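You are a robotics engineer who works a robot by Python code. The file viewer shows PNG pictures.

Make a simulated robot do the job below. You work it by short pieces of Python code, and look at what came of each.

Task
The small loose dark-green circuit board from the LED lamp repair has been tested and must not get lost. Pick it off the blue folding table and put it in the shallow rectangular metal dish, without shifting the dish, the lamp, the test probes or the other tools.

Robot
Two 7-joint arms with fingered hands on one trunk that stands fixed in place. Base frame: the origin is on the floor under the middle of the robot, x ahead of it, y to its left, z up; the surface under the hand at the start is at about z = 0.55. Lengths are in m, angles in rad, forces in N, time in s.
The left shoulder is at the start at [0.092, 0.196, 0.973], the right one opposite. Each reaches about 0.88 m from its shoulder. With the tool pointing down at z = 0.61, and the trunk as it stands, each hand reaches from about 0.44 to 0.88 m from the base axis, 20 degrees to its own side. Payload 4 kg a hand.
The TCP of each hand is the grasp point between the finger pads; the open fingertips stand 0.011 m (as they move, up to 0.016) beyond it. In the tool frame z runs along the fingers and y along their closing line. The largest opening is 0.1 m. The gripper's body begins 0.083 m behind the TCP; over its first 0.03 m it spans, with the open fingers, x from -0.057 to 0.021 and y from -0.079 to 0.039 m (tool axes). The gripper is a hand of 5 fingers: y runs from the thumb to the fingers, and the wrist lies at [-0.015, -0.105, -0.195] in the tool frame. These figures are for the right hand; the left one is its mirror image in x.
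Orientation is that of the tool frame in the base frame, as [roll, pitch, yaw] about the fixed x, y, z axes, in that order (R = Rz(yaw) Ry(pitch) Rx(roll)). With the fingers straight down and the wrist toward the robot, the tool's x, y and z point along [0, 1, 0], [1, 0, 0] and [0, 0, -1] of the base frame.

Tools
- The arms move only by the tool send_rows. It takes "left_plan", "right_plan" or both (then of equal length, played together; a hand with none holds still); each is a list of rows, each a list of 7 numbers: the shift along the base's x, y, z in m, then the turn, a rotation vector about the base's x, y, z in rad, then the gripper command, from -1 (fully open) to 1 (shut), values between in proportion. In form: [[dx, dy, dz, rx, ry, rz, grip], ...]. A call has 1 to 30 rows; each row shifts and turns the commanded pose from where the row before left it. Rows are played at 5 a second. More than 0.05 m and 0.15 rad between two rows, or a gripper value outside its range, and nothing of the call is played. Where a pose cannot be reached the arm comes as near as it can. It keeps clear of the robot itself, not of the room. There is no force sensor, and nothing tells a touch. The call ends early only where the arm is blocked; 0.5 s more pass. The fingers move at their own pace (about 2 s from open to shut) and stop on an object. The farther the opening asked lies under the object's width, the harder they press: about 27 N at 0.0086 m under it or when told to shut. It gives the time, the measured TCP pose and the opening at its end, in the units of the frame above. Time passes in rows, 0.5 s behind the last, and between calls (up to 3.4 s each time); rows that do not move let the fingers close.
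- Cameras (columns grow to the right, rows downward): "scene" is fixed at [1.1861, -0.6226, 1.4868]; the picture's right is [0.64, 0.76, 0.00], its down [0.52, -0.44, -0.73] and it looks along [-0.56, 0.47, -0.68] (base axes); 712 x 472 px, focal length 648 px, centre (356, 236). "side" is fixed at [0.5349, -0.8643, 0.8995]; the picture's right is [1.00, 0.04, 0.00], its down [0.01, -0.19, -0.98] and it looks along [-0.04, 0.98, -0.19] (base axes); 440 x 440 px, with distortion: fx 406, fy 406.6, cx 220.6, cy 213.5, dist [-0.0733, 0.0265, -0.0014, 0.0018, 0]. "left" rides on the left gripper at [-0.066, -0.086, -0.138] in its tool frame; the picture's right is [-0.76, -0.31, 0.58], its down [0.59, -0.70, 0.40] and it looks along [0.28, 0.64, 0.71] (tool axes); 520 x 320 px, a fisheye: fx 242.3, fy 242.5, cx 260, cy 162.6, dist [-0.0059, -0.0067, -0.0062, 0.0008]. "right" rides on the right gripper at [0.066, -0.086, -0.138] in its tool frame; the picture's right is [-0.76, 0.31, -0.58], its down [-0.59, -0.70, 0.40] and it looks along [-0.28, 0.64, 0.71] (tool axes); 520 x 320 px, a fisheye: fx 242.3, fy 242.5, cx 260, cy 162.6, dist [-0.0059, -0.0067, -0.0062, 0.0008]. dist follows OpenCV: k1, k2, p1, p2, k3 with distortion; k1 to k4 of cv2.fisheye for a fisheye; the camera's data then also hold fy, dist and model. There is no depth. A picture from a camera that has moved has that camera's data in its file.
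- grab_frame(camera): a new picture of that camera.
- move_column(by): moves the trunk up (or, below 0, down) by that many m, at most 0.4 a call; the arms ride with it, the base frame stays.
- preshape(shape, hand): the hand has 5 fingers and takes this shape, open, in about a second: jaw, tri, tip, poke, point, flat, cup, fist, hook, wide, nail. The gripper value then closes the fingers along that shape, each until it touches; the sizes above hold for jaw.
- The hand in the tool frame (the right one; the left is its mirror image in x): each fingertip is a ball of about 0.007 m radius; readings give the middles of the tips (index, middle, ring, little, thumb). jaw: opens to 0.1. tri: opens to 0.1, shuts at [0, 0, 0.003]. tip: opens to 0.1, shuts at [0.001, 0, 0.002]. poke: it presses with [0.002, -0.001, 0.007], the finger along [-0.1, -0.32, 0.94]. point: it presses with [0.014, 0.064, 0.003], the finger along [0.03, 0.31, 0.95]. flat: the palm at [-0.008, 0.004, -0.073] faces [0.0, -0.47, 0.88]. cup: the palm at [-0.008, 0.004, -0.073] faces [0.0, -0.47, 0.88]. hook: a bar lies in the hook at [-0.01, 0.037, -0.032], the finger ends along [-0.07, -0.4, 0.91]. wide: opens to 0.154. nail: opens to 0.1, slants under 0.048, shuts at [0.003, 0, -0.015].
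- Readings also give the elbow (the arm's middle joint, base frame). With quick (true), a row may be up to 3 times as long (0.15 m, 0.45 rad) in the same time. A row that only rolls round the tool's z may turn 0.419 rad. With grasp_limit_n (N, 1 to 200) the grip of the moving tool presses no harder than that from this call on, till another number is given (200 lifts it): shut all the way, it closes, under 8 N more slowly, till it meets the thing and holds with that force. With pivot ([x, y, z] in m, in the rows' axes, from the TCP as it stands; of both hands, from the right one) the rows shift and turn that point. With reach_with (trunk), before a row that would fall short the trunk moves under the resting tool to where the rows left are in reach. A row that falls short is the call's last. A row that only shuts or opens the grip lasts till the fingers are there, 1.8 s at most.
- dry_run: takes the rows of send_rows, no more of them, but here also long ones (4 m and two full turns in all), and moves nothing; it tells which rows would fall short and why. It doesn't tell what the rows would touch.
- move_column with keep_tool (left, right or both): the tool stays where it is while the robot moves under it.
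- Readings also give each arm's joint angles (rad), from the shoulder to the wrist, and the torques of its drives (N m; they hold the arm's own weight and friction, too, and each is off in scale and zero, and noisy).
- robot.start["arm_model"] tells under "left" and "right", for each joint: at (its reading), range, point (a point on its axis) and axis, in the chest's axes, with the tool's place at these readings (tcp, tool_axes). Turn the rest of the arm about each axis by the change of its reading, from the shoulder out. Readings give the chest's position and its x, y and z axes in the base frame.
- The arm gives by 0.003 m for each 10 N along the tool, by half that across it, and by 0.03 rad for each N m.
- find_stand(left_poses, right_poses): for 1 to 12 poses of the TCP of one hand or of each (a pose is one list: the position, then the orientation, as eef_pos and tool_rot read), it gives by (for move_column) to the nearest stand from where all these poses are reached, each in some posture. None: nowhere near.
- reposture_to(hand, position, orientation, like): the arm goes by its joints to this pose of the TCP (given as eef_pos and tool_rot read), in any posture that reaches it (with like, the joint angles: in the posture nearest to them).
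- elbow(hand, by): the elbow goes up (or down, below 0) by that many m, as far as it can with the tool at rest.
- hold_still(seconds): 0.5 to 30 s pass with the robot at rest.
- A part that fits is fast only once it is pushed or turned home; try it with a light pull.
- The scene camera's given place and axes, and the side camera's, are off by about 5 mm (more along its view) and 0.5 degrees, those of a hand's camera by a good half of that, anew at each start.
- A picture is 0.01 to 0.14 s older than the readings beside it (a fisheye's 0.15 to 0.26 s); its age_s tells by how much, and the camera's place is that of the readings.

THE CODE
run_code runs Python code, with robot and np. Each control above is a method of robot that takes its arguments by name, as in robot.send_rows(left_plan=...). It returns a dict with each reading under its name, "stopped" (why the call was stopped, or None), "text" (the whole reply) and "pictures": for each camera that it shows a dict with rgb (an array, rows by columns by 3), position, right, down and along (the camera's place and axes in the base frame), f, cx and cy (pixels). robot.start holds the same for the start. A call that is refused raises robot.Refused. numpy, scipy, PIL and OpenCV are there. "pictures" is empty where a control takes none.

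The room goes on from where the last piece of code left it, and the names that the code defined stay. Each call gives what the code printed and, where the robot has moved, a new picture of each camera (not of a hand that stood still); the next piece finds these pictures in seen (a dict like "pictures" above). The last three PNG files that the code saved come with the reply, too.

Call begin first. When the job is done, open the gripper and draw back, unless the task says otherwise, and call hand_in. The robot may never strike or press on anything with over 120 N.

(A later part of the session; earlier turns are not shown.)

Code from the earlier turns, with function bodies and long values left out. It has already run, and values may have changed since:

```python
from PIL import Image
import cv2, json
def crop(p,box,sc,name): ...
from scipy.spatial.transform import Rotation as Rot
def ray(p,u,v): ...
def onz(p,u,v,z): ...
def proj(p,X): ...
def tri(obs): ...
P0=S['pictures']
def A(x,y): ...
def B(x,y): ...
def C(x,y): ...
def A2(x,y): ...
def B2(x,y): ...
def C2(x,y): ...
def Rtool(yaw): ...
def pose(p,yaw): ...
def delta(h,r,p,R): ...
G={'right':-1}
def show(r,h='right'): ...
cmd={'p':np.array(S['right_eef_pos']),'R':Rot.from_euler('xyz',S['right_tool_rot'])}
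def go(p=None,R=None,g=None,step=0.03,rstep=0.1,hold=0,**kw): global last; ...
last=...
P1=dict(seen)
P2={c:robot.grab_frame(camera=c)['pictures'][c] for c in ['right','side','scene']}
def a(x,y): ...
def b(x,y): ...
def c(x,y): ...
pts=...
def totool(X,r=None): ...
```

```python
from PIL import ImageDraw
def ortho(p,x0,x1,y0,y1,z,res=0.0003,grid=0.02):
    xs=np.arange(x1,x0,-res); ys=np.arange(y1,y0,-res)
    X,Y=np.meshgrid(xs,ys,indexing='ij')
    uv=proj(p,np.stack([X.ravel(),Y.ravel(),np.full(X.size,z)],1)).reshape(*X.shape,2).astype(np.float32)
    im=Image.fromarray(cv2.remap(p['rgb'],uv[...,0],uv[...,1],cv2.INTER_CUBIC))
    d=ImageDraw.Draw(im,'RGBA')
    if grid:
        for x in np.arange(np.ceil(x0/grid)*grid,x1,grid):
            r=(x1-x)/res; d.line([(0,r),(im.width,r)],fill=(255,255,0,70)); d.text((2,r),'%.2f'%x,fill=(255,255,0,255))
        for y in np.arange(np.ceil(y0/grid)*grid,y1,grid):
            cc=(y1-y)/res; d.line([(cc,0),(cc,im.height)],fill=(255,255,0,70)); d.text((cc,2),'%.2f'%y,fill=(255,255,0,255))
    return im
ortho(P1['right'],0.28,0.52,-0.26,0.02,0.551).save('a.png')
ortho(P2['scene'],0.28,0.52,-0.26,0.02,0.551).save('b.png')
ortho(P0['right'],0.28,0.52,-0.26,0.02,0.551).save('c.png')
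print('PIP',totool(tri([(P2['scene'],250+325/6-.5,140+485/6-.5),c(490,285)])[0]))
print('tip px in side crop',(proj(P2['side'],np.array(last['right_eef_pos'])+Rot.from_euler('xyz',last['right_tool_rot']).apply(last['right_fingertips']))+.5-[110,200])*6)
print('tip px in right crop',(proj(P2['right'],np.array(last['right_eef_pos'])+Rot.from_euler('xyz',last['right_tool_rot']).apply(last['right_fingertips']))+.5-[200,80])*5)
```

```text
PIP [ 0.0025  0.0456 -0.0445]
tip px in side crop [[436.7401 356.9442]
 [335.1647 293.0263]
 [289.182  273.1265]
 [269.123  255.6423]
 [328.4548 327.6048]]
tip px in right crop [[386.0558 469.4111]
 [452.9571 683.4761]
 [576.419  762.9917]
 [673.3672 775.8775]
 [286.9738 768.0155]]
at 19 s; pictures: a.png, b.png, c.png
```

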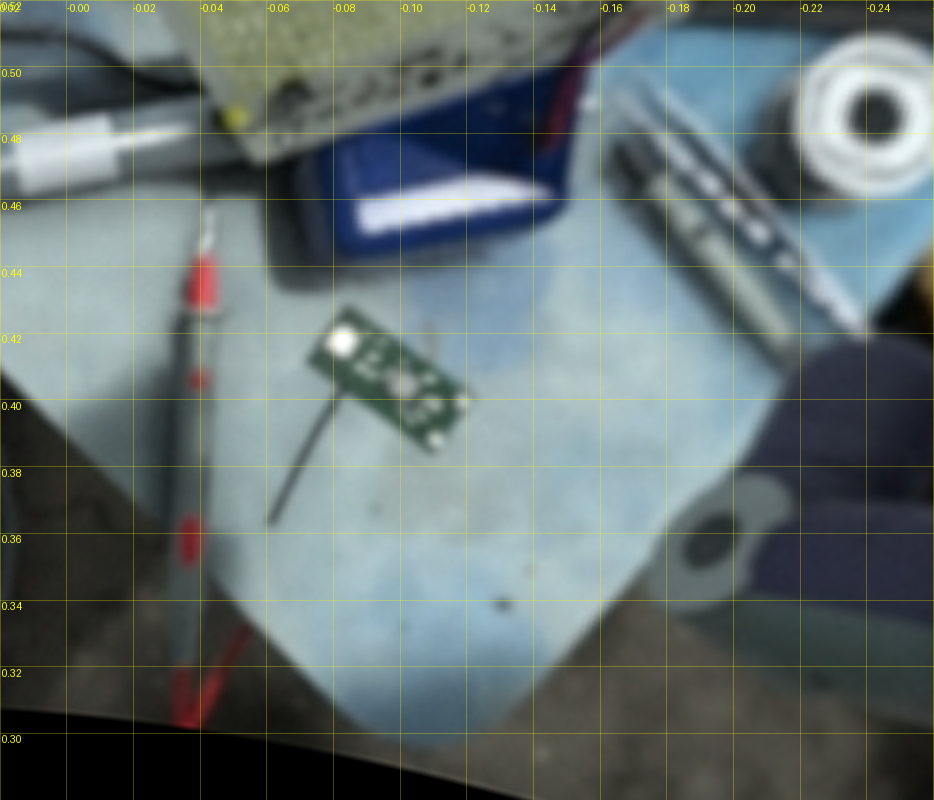

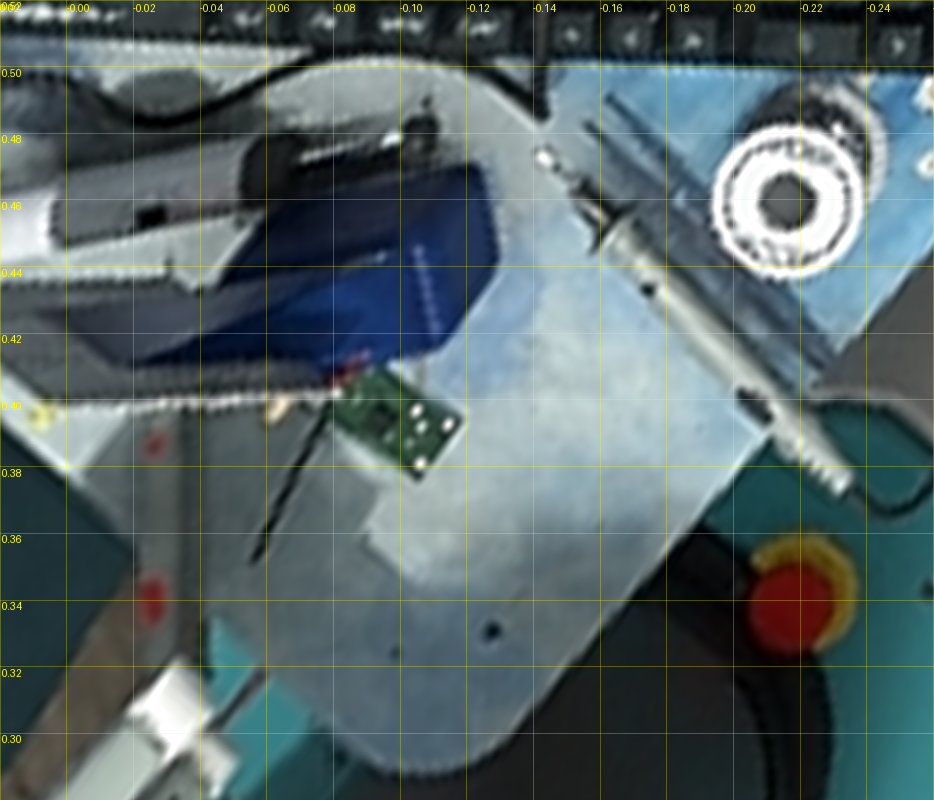

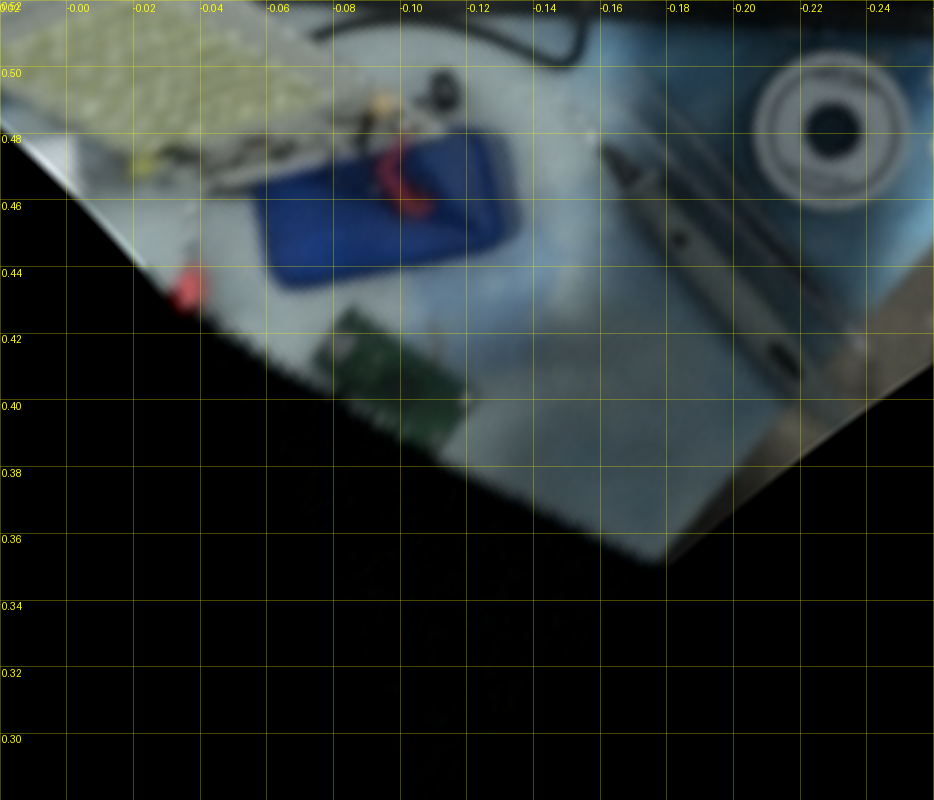

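```python
go([0.392,-0.103,0.65],hold=1)
last=robot.preshape(shape='poke',hand='right'); show(last)
G['right']=-1
go(hold=2)
crop(robot.grab_frame(camera='side')['pictures']['side'],(110,200,260,360),6,'c.png')
```

```text
t 20.1 stopped None pos [0.3916, -0.1034, 0.65] rot [-3.14, -0.001, 0.923] open 0.0351
  tips [[0.0013, 0.0247, -0.015], [-0.0087, -0.0119, -0.0319], [-0.0235, -0.0175, -0.0408], [-0.0326, -0.0166, -0.0487], [0.0002, -0.0254, -0.0154]]
  q [1.892, 0.431, -2.161, 2.449, -2.227, 1.766, -0.386] tau [14.65, 0.65, 5.39, 0.91, -0.22, 0.58, -0.03] elbow [0.4141, -0.3164, 0.9794]
t 21.7 stopped None pos [0.3921, -0.1033, 0.6499] rot [-3.14, -0.001, 0.923] open 0.0
  tips [[0.0019, 0.0071, 0.0022], [-0.0088, -0.0086, -0.0251], [-0.0252, -0.0133, -0.0328], [-0.038, -0.0127, -0.0401], [0.0107, 0.0014, -0.036]]
  q [1.892, 0.431, -2.161, 2.449, -2.227, 1.765, -0.387] tau [14.12, 0.02, 5.09, 1.37, -0.22, 0.59, -0.05] elbow [0.4149, -0.3182, 0.9798]
t 22.4 stopped None pos [0.3927, -0.1026, 0.6496] rot [-3.14, -0.001, 0.926] open 0.0
  tips [[0.0034, 0.0019, 0.0005], [-0.0096, -0.0125, -0.0326], [-0.0236, -0.0173, -0.0409], [-0.0339, -0.0161, -0.0481], [0.0067, -0.0033, -0.0393]]
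  q [1.892, 0.431, -2.161, 2.449, -2.227, 1.765, -0.387] tau [13.99, 0.54, 5.08, 1.26, -0.32, 0.65, 0.01] elbow [0.4152, -0.3149, 0.981]
at 22 s; pictures: scene, right, side, c.png
```

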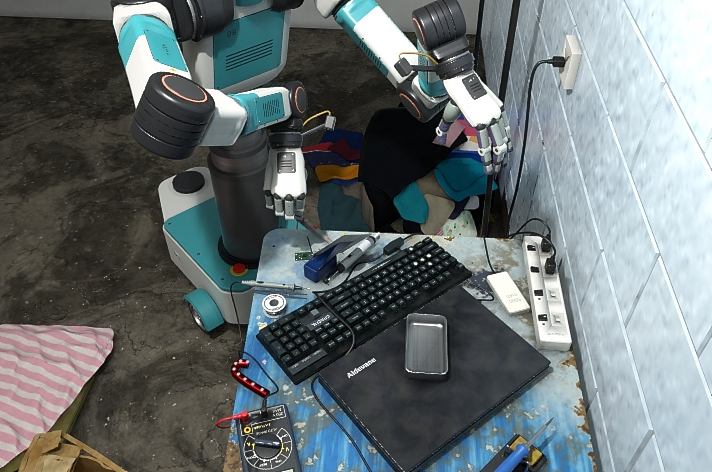

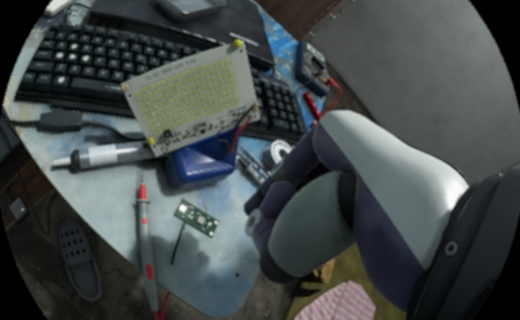

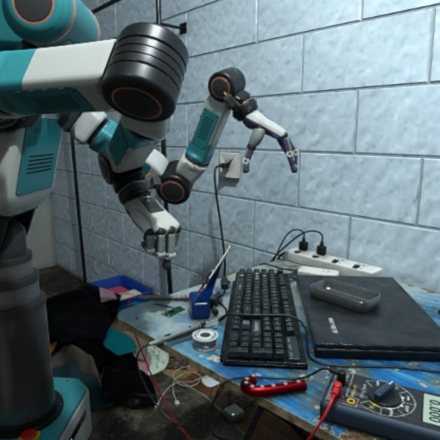

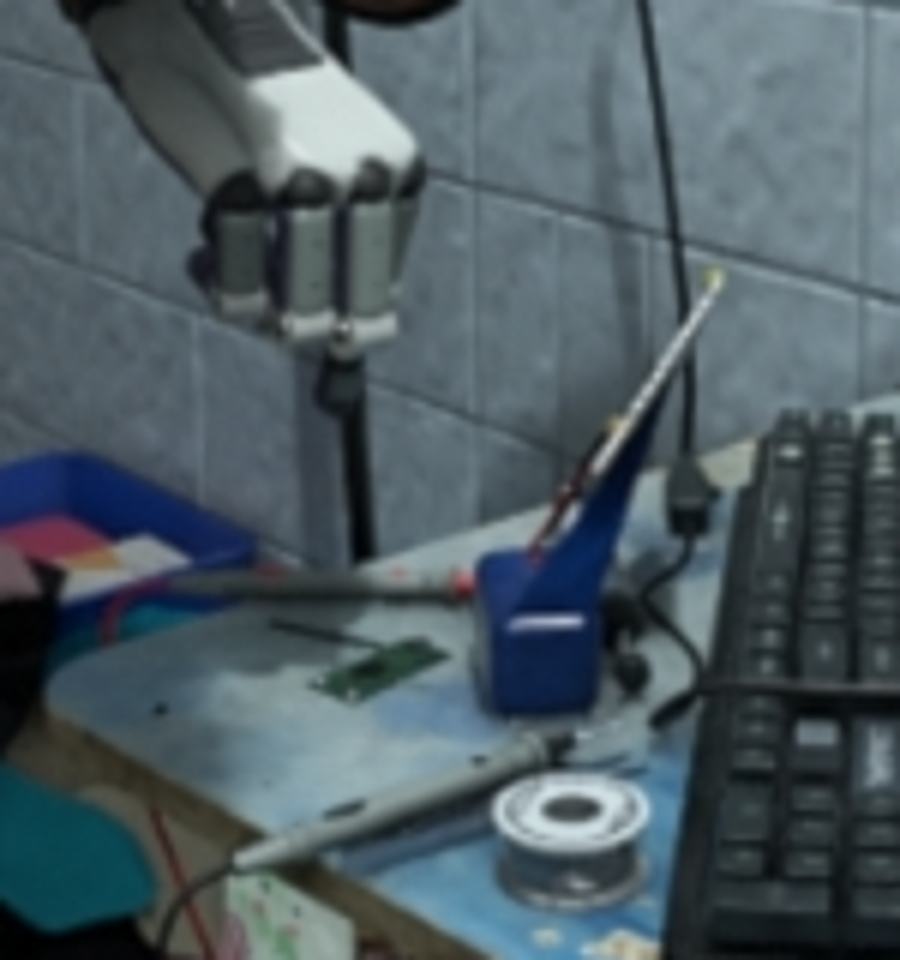

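```python
def snap(boxR=(150,140,330,320),boxS=(120,260,240,360),s=7):
    Pn={c:robot.grab_frame(camera=c)['pictures'][c] for c in ['right','side','scene']}
    crop(Pn['right'],boxR,5,'a.png'); crop(Pn['side'],boxS,s,'b.png')
    return Pn
def tips(r=None):
    r=r or last
    return np.array(r['right_eef_pos'])+Rot.from_euler('xyz',r['right_tool_rot']).apply(r['right_fingertips'])
go([0.402,-0.1008,0.61],step=0.02)
go([0.402,-0.1008,0.573],step=0.01,hold=2)
print(tips())
P3=snap()
crop(P3['scene'],(250,180,370,300),6,'c.png')
```

```text
t 23.5 stopped None pos [0.4031, -0.1006, 0.6098] rot [-3.138, -0.001, 0.923] open 0.0
  tips [[0.0034, 0.0019, 0.0005], [-0.0096, -0.0125, -0.0326], [-0.0236, -0.0173, -0.0409], [-0.0339, -0.0161, -0.0481], [0.0067, -0.0033, -0.0393]]
  q [1.819, 0.407, -2.22, 2.354, -2.321, 1.717, -0.394] tau [14.65, 0.67, 5.05, 1.83, -0.36, 0.65, 0.03] elbow [0.4165, -0.3098, 0.9539]
t 24.7 stopped None pos [0.4036, -0.1018, 0.5732] rot [-3.138, -0.001, 0.923] open 0.0
  tips [[0.0034, 0.0019, 0.0005], [-0.0096, -0.0125, -0.0326], [-0.0236, -0.0173, -0.0409], [-0.0339, -0.0161, -0.0481], [0.0067, -0.0033, -0.0393]]
  q [1.744, 0.382, -2.272, 2.279, -2.402, 1.686, -0.379] tau [14.46, 0.12, 4.93, 2.01, -0.31, 0.67, 0.0] elbow [0.4163, -0.3047, 0.9288]
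[[ 0.4072 -0.1002  0.5727]
 [ 0.3879 -0.102   0.6058]
 [ 0.3757 -0.1103  0.6141]
 [ 0.3704 -0.1193  0.6213]
 [ 0.4051 -0.0946  0.6125]]
at 25 s; pictures: scene, right, side, a.png, b.png, c.png
```

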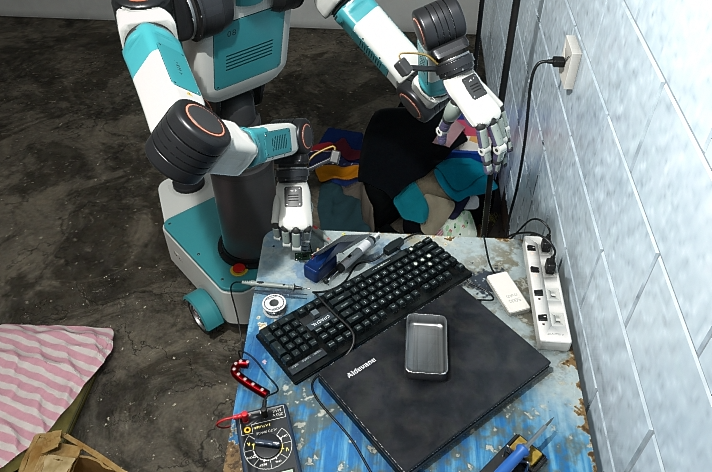

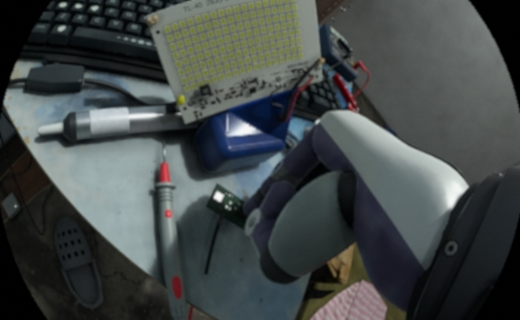

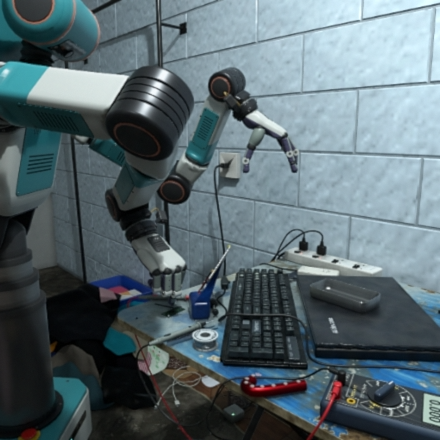

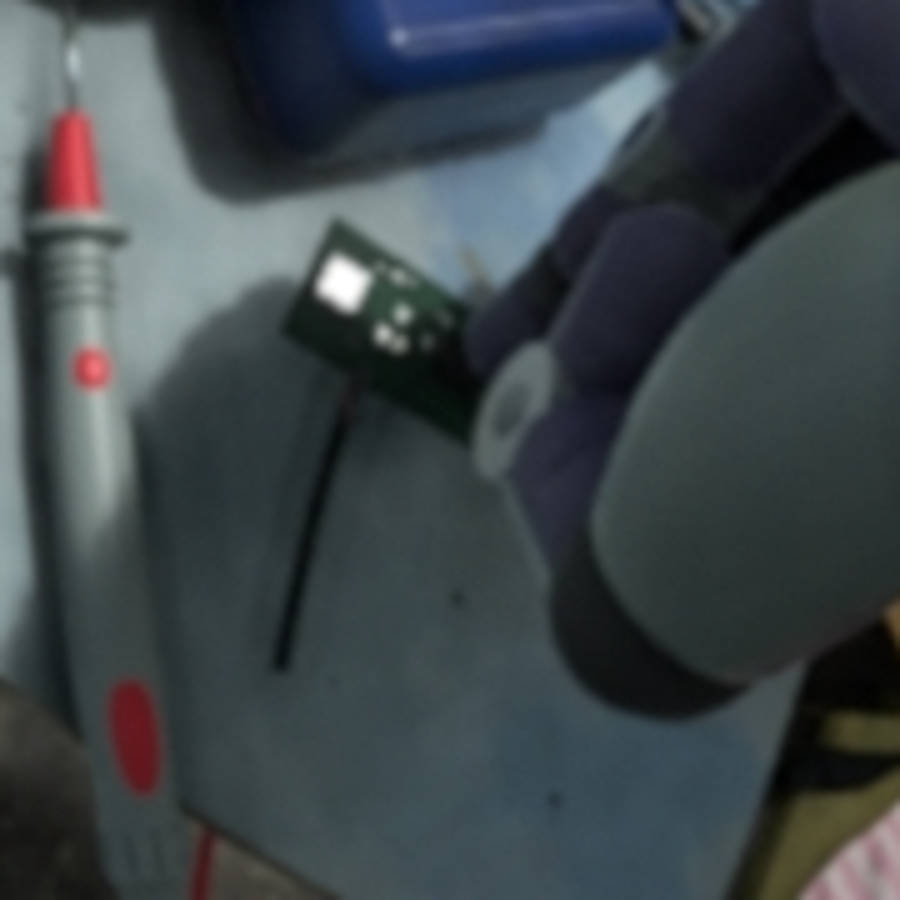

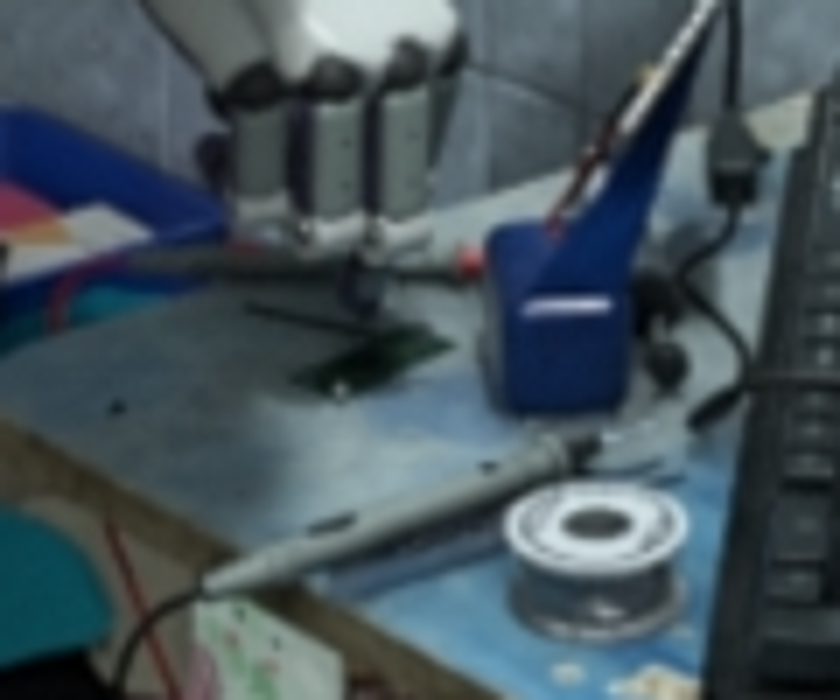

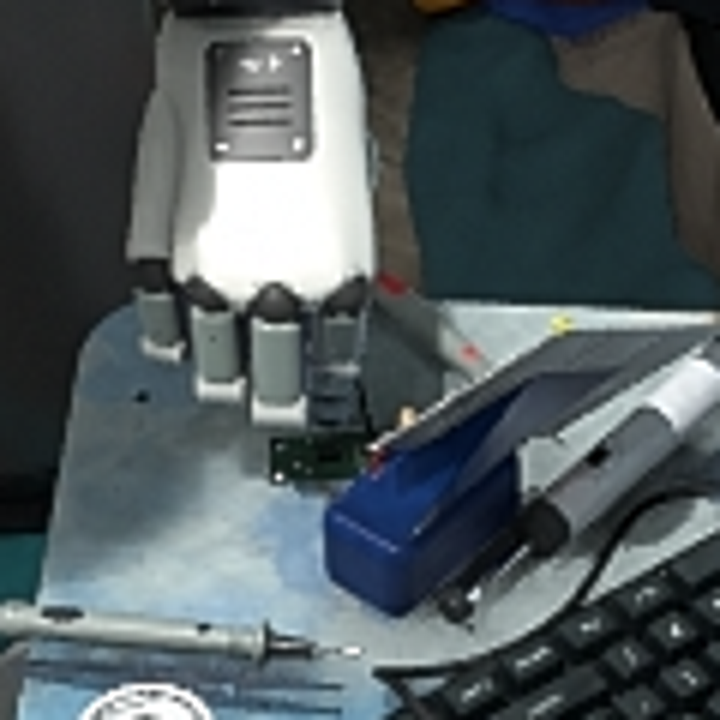

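```python
def stepz(z,hold=1):
    global last
    dz=z-cmd['p'][2]
    last=robot.send_rows(right_plan=[[0,0,float(dz),0,0,0,G['right']]]+[[0,0,0,0,0,0,G['right']]]*hold)
    cmd['p']=cmd['p']+[0,0,dz]
    t=last['right_fingertips']
    print('%.4f'%z,last['right_eef_pos'],'err %.4f'%(last['right_eef_pos'][2]-z),last['right_tool_rot'],t[0],t[4],last['right_joint torques'],last['stopped'])
    return last['right_eef_pos'][2]-z
go([0.4025,-0.1003,0.567],step=0.004,hold=1)
for z in [0.565,0.564,0.563,0.562,0.561,0.560,0.559]:
    e=stepz(z)
    if e>0.0012: break
P4=snap()
```

```text
t 25.5 stopped None pos [0.404, -0.0998, 0.5667] rot [-3.14, -0.001, 0.923] open 0.0
  tips [[0.0034, 0.0019, 0.0005], [-0.0096, -0.0125, -0.0326], [-0.0236, -0.0173, -0.0409], [-0.0339, -0.0161, -0.0481], [0.0067, -0.0033, -0.0393]]
  q [1.733, 0.377, -2.279, 2.265, -2.412, 1.681, -0.377] tau [14.1, 0.54, 4.68, 1.64, -0.33, 0.56, -0.05] elbow [0.416, -0.2999, 0.9256]
0.5650 [0.4034, -0.0991, 0.5636] err -0.0014 [-3.138, -0.001, 0.923] [0.0034, 0.0019, 0.0005] [0.0067, -0.0033, -0.0393] [14.07, -0.1, 4.8, 1.79, -0.34, 0.62, 0.03] None
0.5640 [0.4034, -0.0987, 0.5633] err -0.0007 [-3.138, -0.001, 0.926] [0.0034, 0.0019, 0.0005] [0.0067, -0.0033, -0.0393] [14.28, 0.63, 4.75, 1.75, -0.34, 0.59, -0.02] None
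0.5630 [0.4039, -0.0988, 0.5629] err -0.0001 [-3.138, -0.002, 0.924] [0.0034, 0.0019, 0.0005] [0.0067, -0.0033, -0.0393] [13.89, 0.17, 4.77, 1.72, -0.29, 0.6, -0.02] None
0.5620 [0.4022, -0.0999, 0.5622] err 0.0002 [-3.14, -0.002, 0.924] [0.0034, 0.0019, 0.0005] [0.0067, -0.0033, -0.0393] [13.51, 0.2, 4.44, 1.95, -0.22, 0.2, -0.02] None
0.5610 [0.4024, -0.1003, 0.5621] err 0.0011 [-3.14, -0.004, 0.924] [0.0034, 0.0006, -0.0004] [0.0067, -0.0033, -0.0393] [13.21, 0.69, 3.75, 1.93, 0.07, 0.25, -0.07] None
0.5600 [0.4023, -0.1003, 0.562] err 0.0020 [3.142, -0.005, 0.922] [0.0034, 0.0006, -0.0004] [0.0067, -0.0033, -0.0393] [11.92, -0.15, 3.44, 2.25, 0.3, -0.01, -0.09] None
at 29 s; pictures: scene, right, side, a.png, b.png
```

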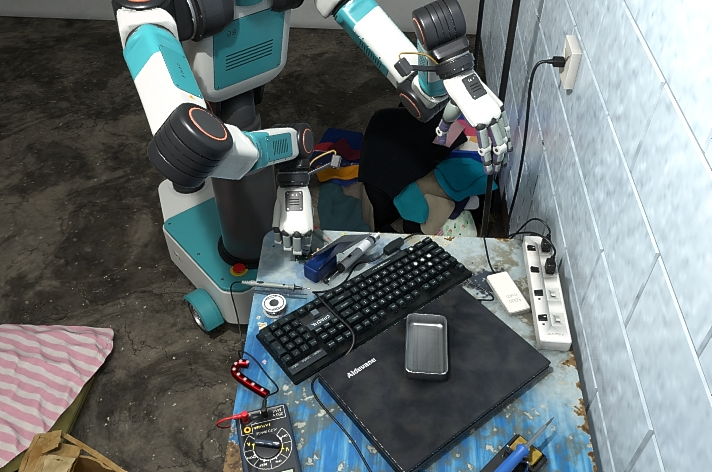

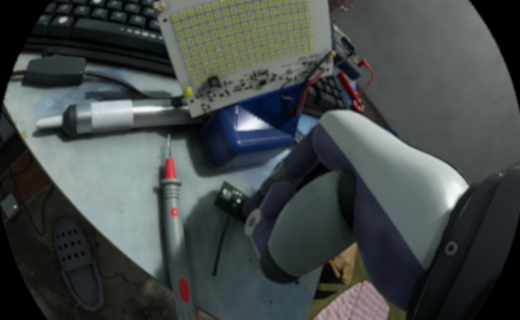

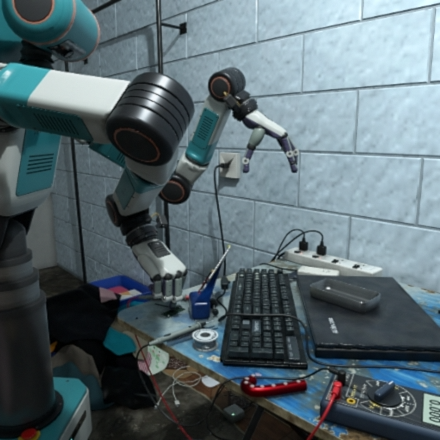

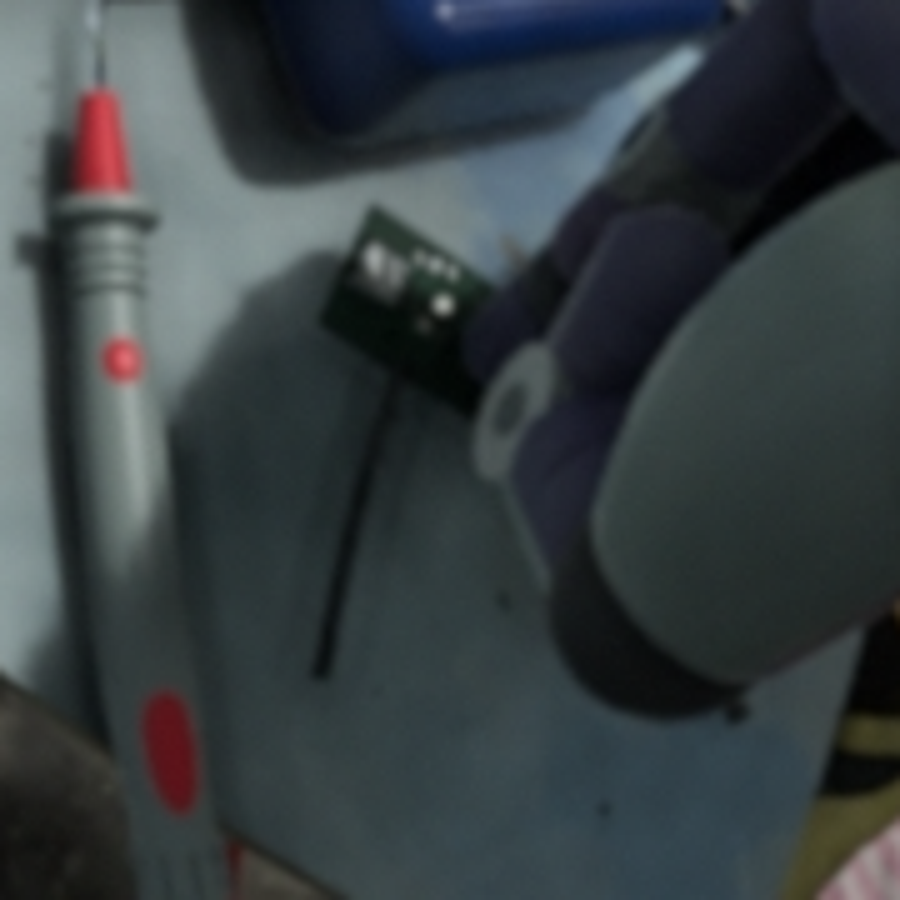

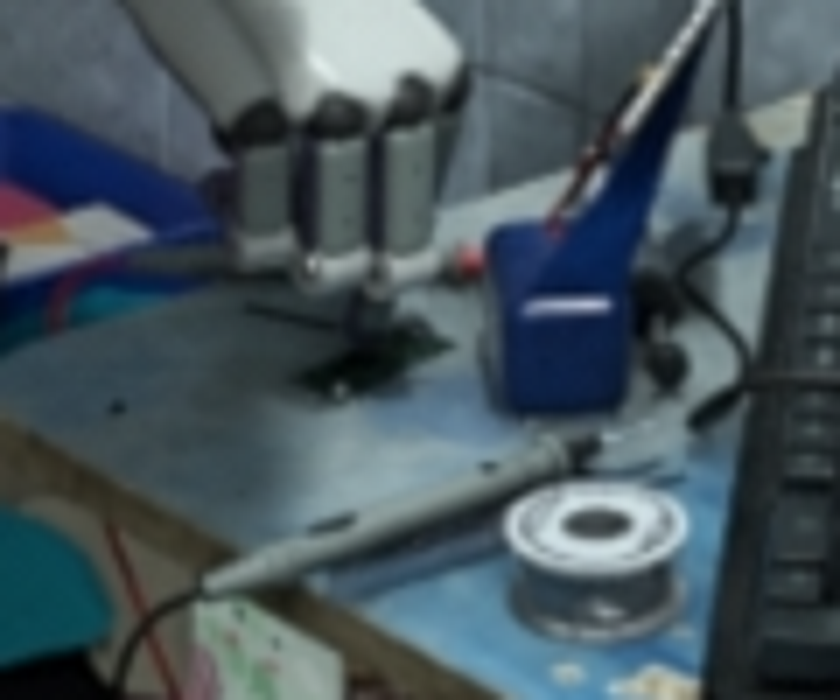

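```python
stepz(0.5608)
go(cmd['p']+[-0.011,-0.005,0],step=0.002,hold=1)
P5=snap()
```

```text
0.5608 [0.4023, -0.1002, 0.562] err 0.0012 [3.142, -0.005, 0.922] [0.0034, 0.0006, -0.0004] [0.0067, -0.0033, -0.0393] [11.71, -0.01, 3.42, 1.99, 0.28, -0.05, -0.1] None
t 31.3 stopped None pos [0.392, -0.1044, 0.5618] rot [-3.139, -0.003, 0.925] open 0.0
  tips [[0.0034, 0.0006, -0.0004], [-0.0096, -0.0125, -0.0326], [-0.0236, -0.0173, -0.0409], [-0.0339, -0.0161, -0.0481], [0.0067, -0.0033, -0.0393]]
  q [1.712, 0.379, -2.297, 2.286, -2.44, 1.696, -0.349] tau [12.31, 0.74, 3.67, 2.02, -0.07, 0.44, -0.01] elbow [0.4158, -0.3008, 0.9178]
at 31 s; pictures: scene, right, side, a.png, b.png
```

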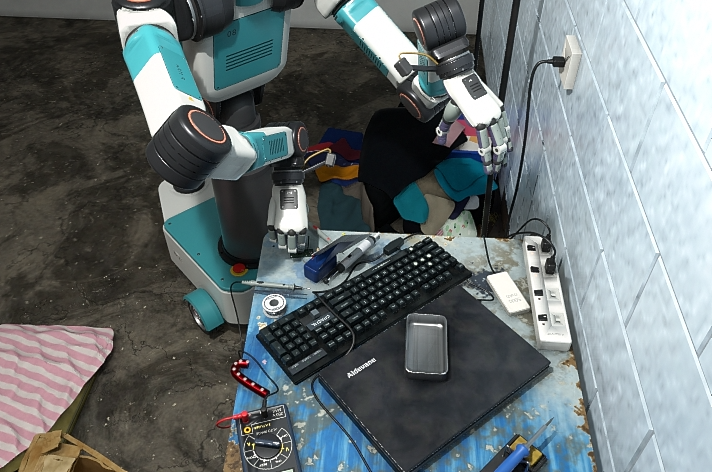

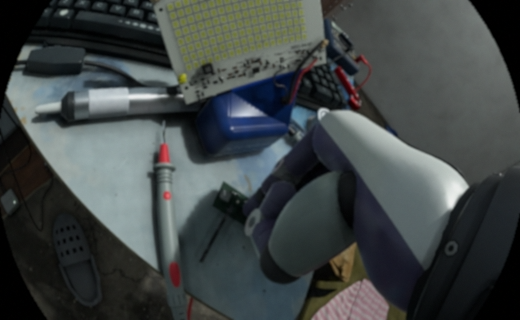

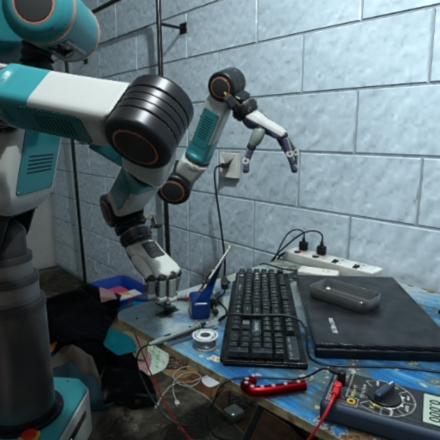

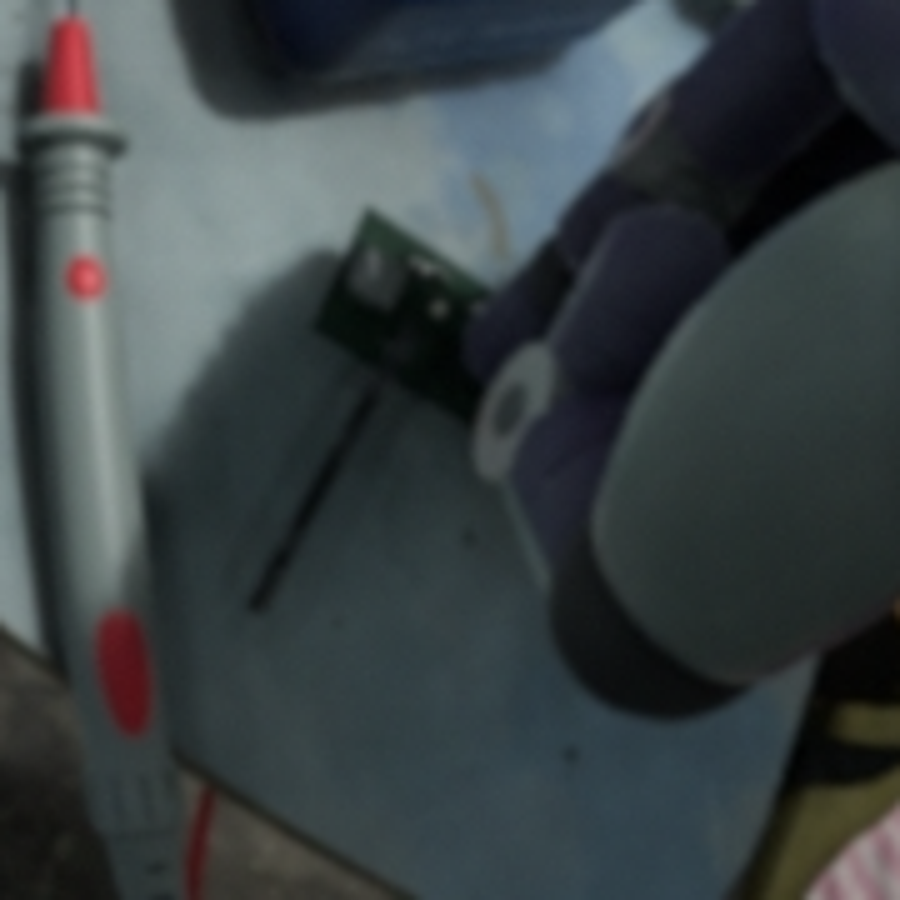

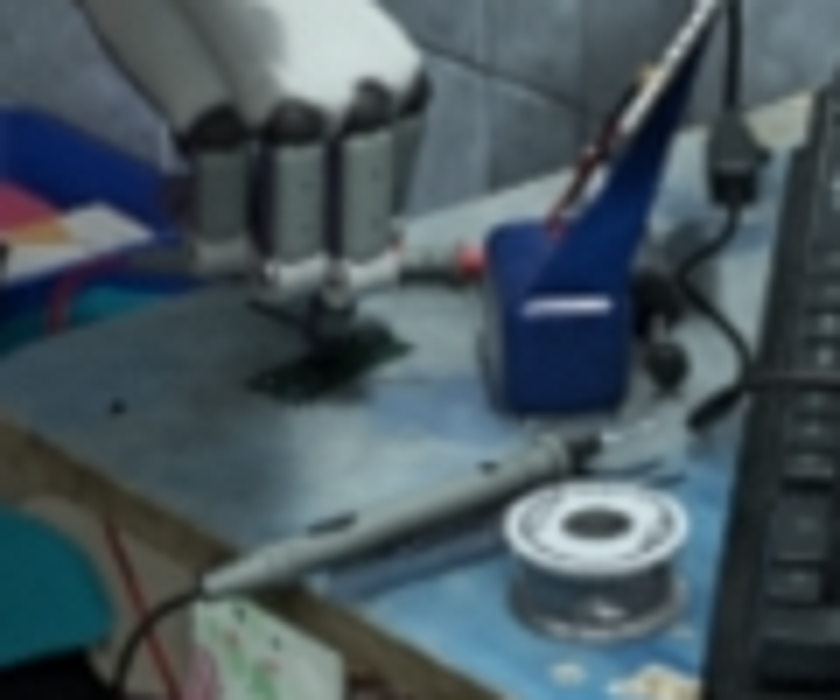

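```python
go(cmd['p']+[-0.014,-0.008,0],step=0.002,hold=1)
go(cmd['p']+[0,0,0.012],step=0.003)
go(cmd['p']+[0,0,0.06],step=0.015)
last=robot.preshape(shape='nail',hand='right'); G['right']=-1
go(g=0.33,hold=3)
P6=snap()
ortho(P6['right'],0.30,0.48,-0.20,-0.02,0.552,res=0.0002,grid=0.01).save('c.png')
```

```text
t 33.6 stopped None pos [0.3773, -0.1107, 0.5612] rot [3.14, -0.005, 0.924] open 0.0
  tips [[0.0025, 0.0025, 0.0001], [-0.0096, -0.0125, -0.0326], [-0.0236, -0.0173, -0.0409], [-0.0339, -0.0161, -0.0481], [0.0067, -0.0033, -0.0393]]
  q [1.702, 0.389, -2.318, 2.328, -2.464, 1.724, -0.316] tau [10.87, 0.16, 2.7, 2.1, 0.37, 0.18, -0.08] elbow [0.4135, -0.3061, 0.9164]
t 34.9 stopped None pos [0.3762, -0.113, 0.5725] rot [-3.139, -0.001, 0.922] open 0.0
  tips [[0.0025, 0.0008, -0.0001], [-0.0096, -0.0125, -0.0326], [-0.0236, -0.0173, -0.0409], [-0.0339, -0.0161, -0.0481], [0.0067, -0.0033, -0.0393]]
  q [1.731, 0.387, -2.314, 2.351, -2.435, 1.726, -0.307] tau [13.49, -0.15, 4.63, 2.17, -0.27, 0.7, -0.03] elbow [0.4136, -0.3068, 0.924]
t 36.2 stopped None pos [0.3764, -0.1126, 0.6322] rot [-3.139, -0.003, 0.922] open 0.0
  tips [[0.0022, 0.002, -0.0006], [-0.0096, -0.0125, -0.0326], [-0.0236, -0.0173, -0.0409], [-0.0339, -0.0161, -0.0481], [0.0067, -0.0033, -0.0393]]
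  q [1.848, 0.433, -2.215, 2.477, -2.293, 1.78, -0.335] tau [14.26, 0.23, 5.04, 1.41, -0.19, 0.65, -0.05] elbow [0.4155, -0.3179, 0.9641]
t 39.4 stopped None pos [0.3764, -0.1127, 0.633] rot [-3.139, -0.003, 0.922] open 0.0339
  tips [[0.0013, 0.0243, -0.0141], [-0.0085, -0.0118, -0.0318], [-0.0236, -0.0173, -0.0409], [-0.0336, -0.0157, -0.0485], [0.0023, -0.0254, -0.0152]]
  q [1.85, 0.433, -2.213, 2.475, -2.292, 1.78, -0.337] tau [13.68, 0.53, 4.66, 1.64, -0.26, 0.66, 0.0] elbow [0.4144, -0.3177, 0.9645]
at 39 s; pictures: scene, right, side, a.png, b.png, c.png
```

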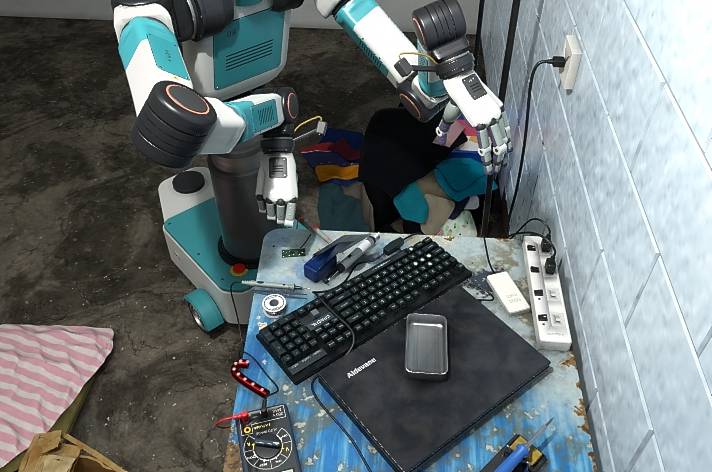

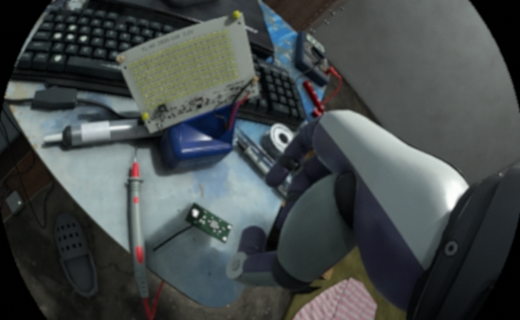

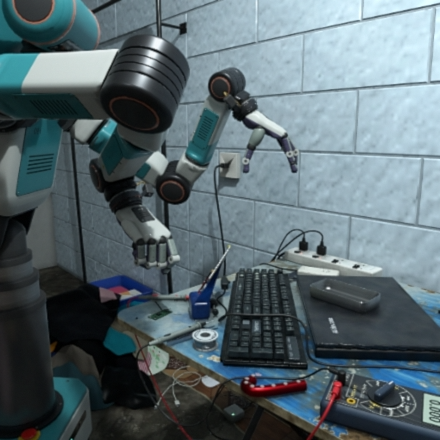

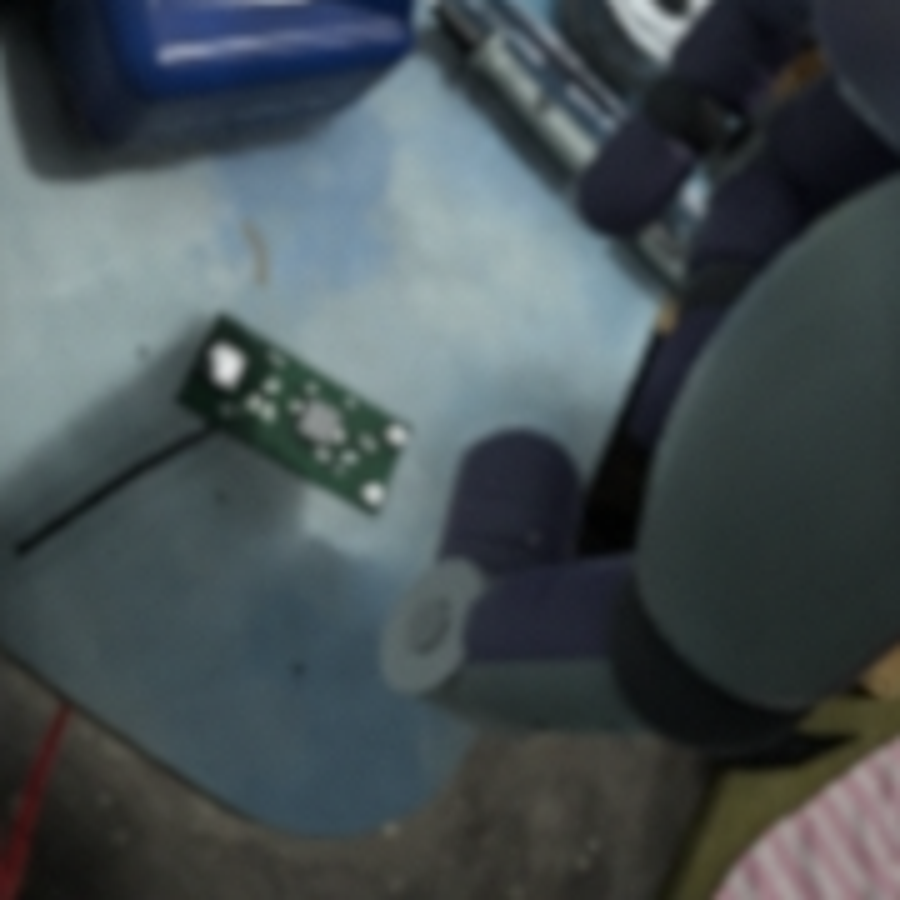

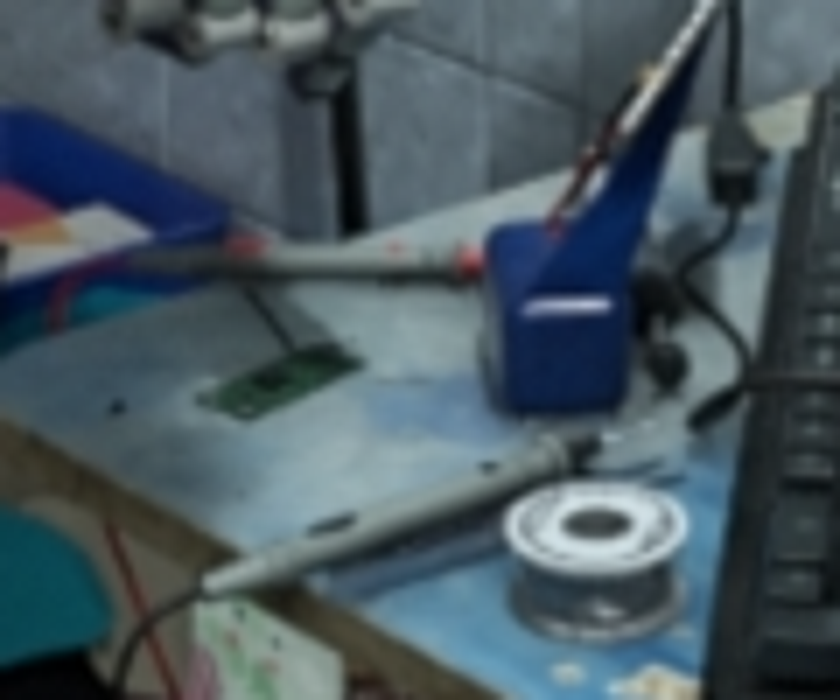

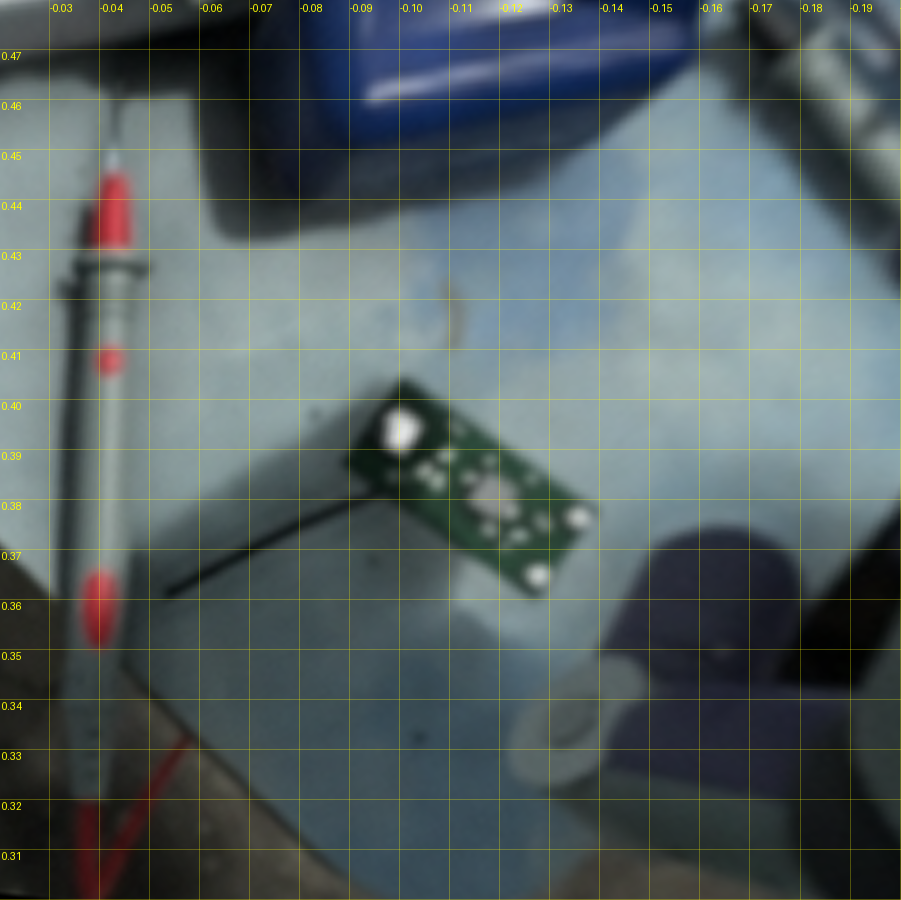

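```python
go([0.381,-0.117,0.60],Rtool(np.radians(-35)),g=0.33,step=0.015)
go([0.381,-0.117,0.557],step=0.008,hold=2)
print(tips())
P7=snap()
im=ortho(P7['right'],0.33,0.45,-0.18,-0.04,0.553,res=0.00015,grid=0.01)
d=ImageDraw.Draw(im)
for t in tips()[[0,4]]:
    cx,cy=(-0.04-t[1])/0.00015,(0.45-t[0])/0.00015; r=0.007/0.00015
    d.ellipse([cx-r,cy-r,cx+r,cy+r],outline=(255,0,0))
im.save('c.png')
```

```text
t 40.4 stopped None pos [0.3807, -0.1153, 0.6012] rot [-3.137, 0.003, 0.961] open 0.0339
  tips [[0.0013, 0.0243, -0.0141], [-0.0085, -0.0118, -0.0318], [-0.0236, -0.0173, -0.0409], [-0.0336, -0.0157, -0.0485], [0.0023, -0.0254, -0.0152]]
  q [1.801, 0.429, -2.29, 2.419, -2.403, 1.728, -0.365] tau [14.11, 0.04, 4.55, 2.33, -0.3, 0.63, -0.04] elbow [0.4153, -0.3186, 0.9473]
t 42.4 stopped None pos [0.3816, -0.116, 0.555] rot [-3.137, 0.003, 0.961] open 0.0339
  tips [[0.0013, 0.0243, -0.0141], [-0.0085, -0.0118, -0.0318], [-0.0236, -0.0173, -0.0409], [-0.0336, -0.0157, -0.0485], [0.0023, -0.0254, -0.0152]]
  q [1.71, 0.401, -2.349, 2.32, -2.499, 1.688, -0.351] tau [14.06, 0.78, 4.6, 2.58, -0.17, 0.68, -0.04] elbow [0.4139, -0.3102, 0.9168]
[[ 0.4023 -0.1289  0.569 ]
 [ 0.3672 -0.1162  0.5869]
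 [ 0.3541 -0.1254  0.596 ]
 [ 0.3498 -0.1346  0.6037]
 [ 0.3622 -0.0996  0.5703]]
at 42 s; pictures: scene, right, side, a.png, b.png, c.png
```

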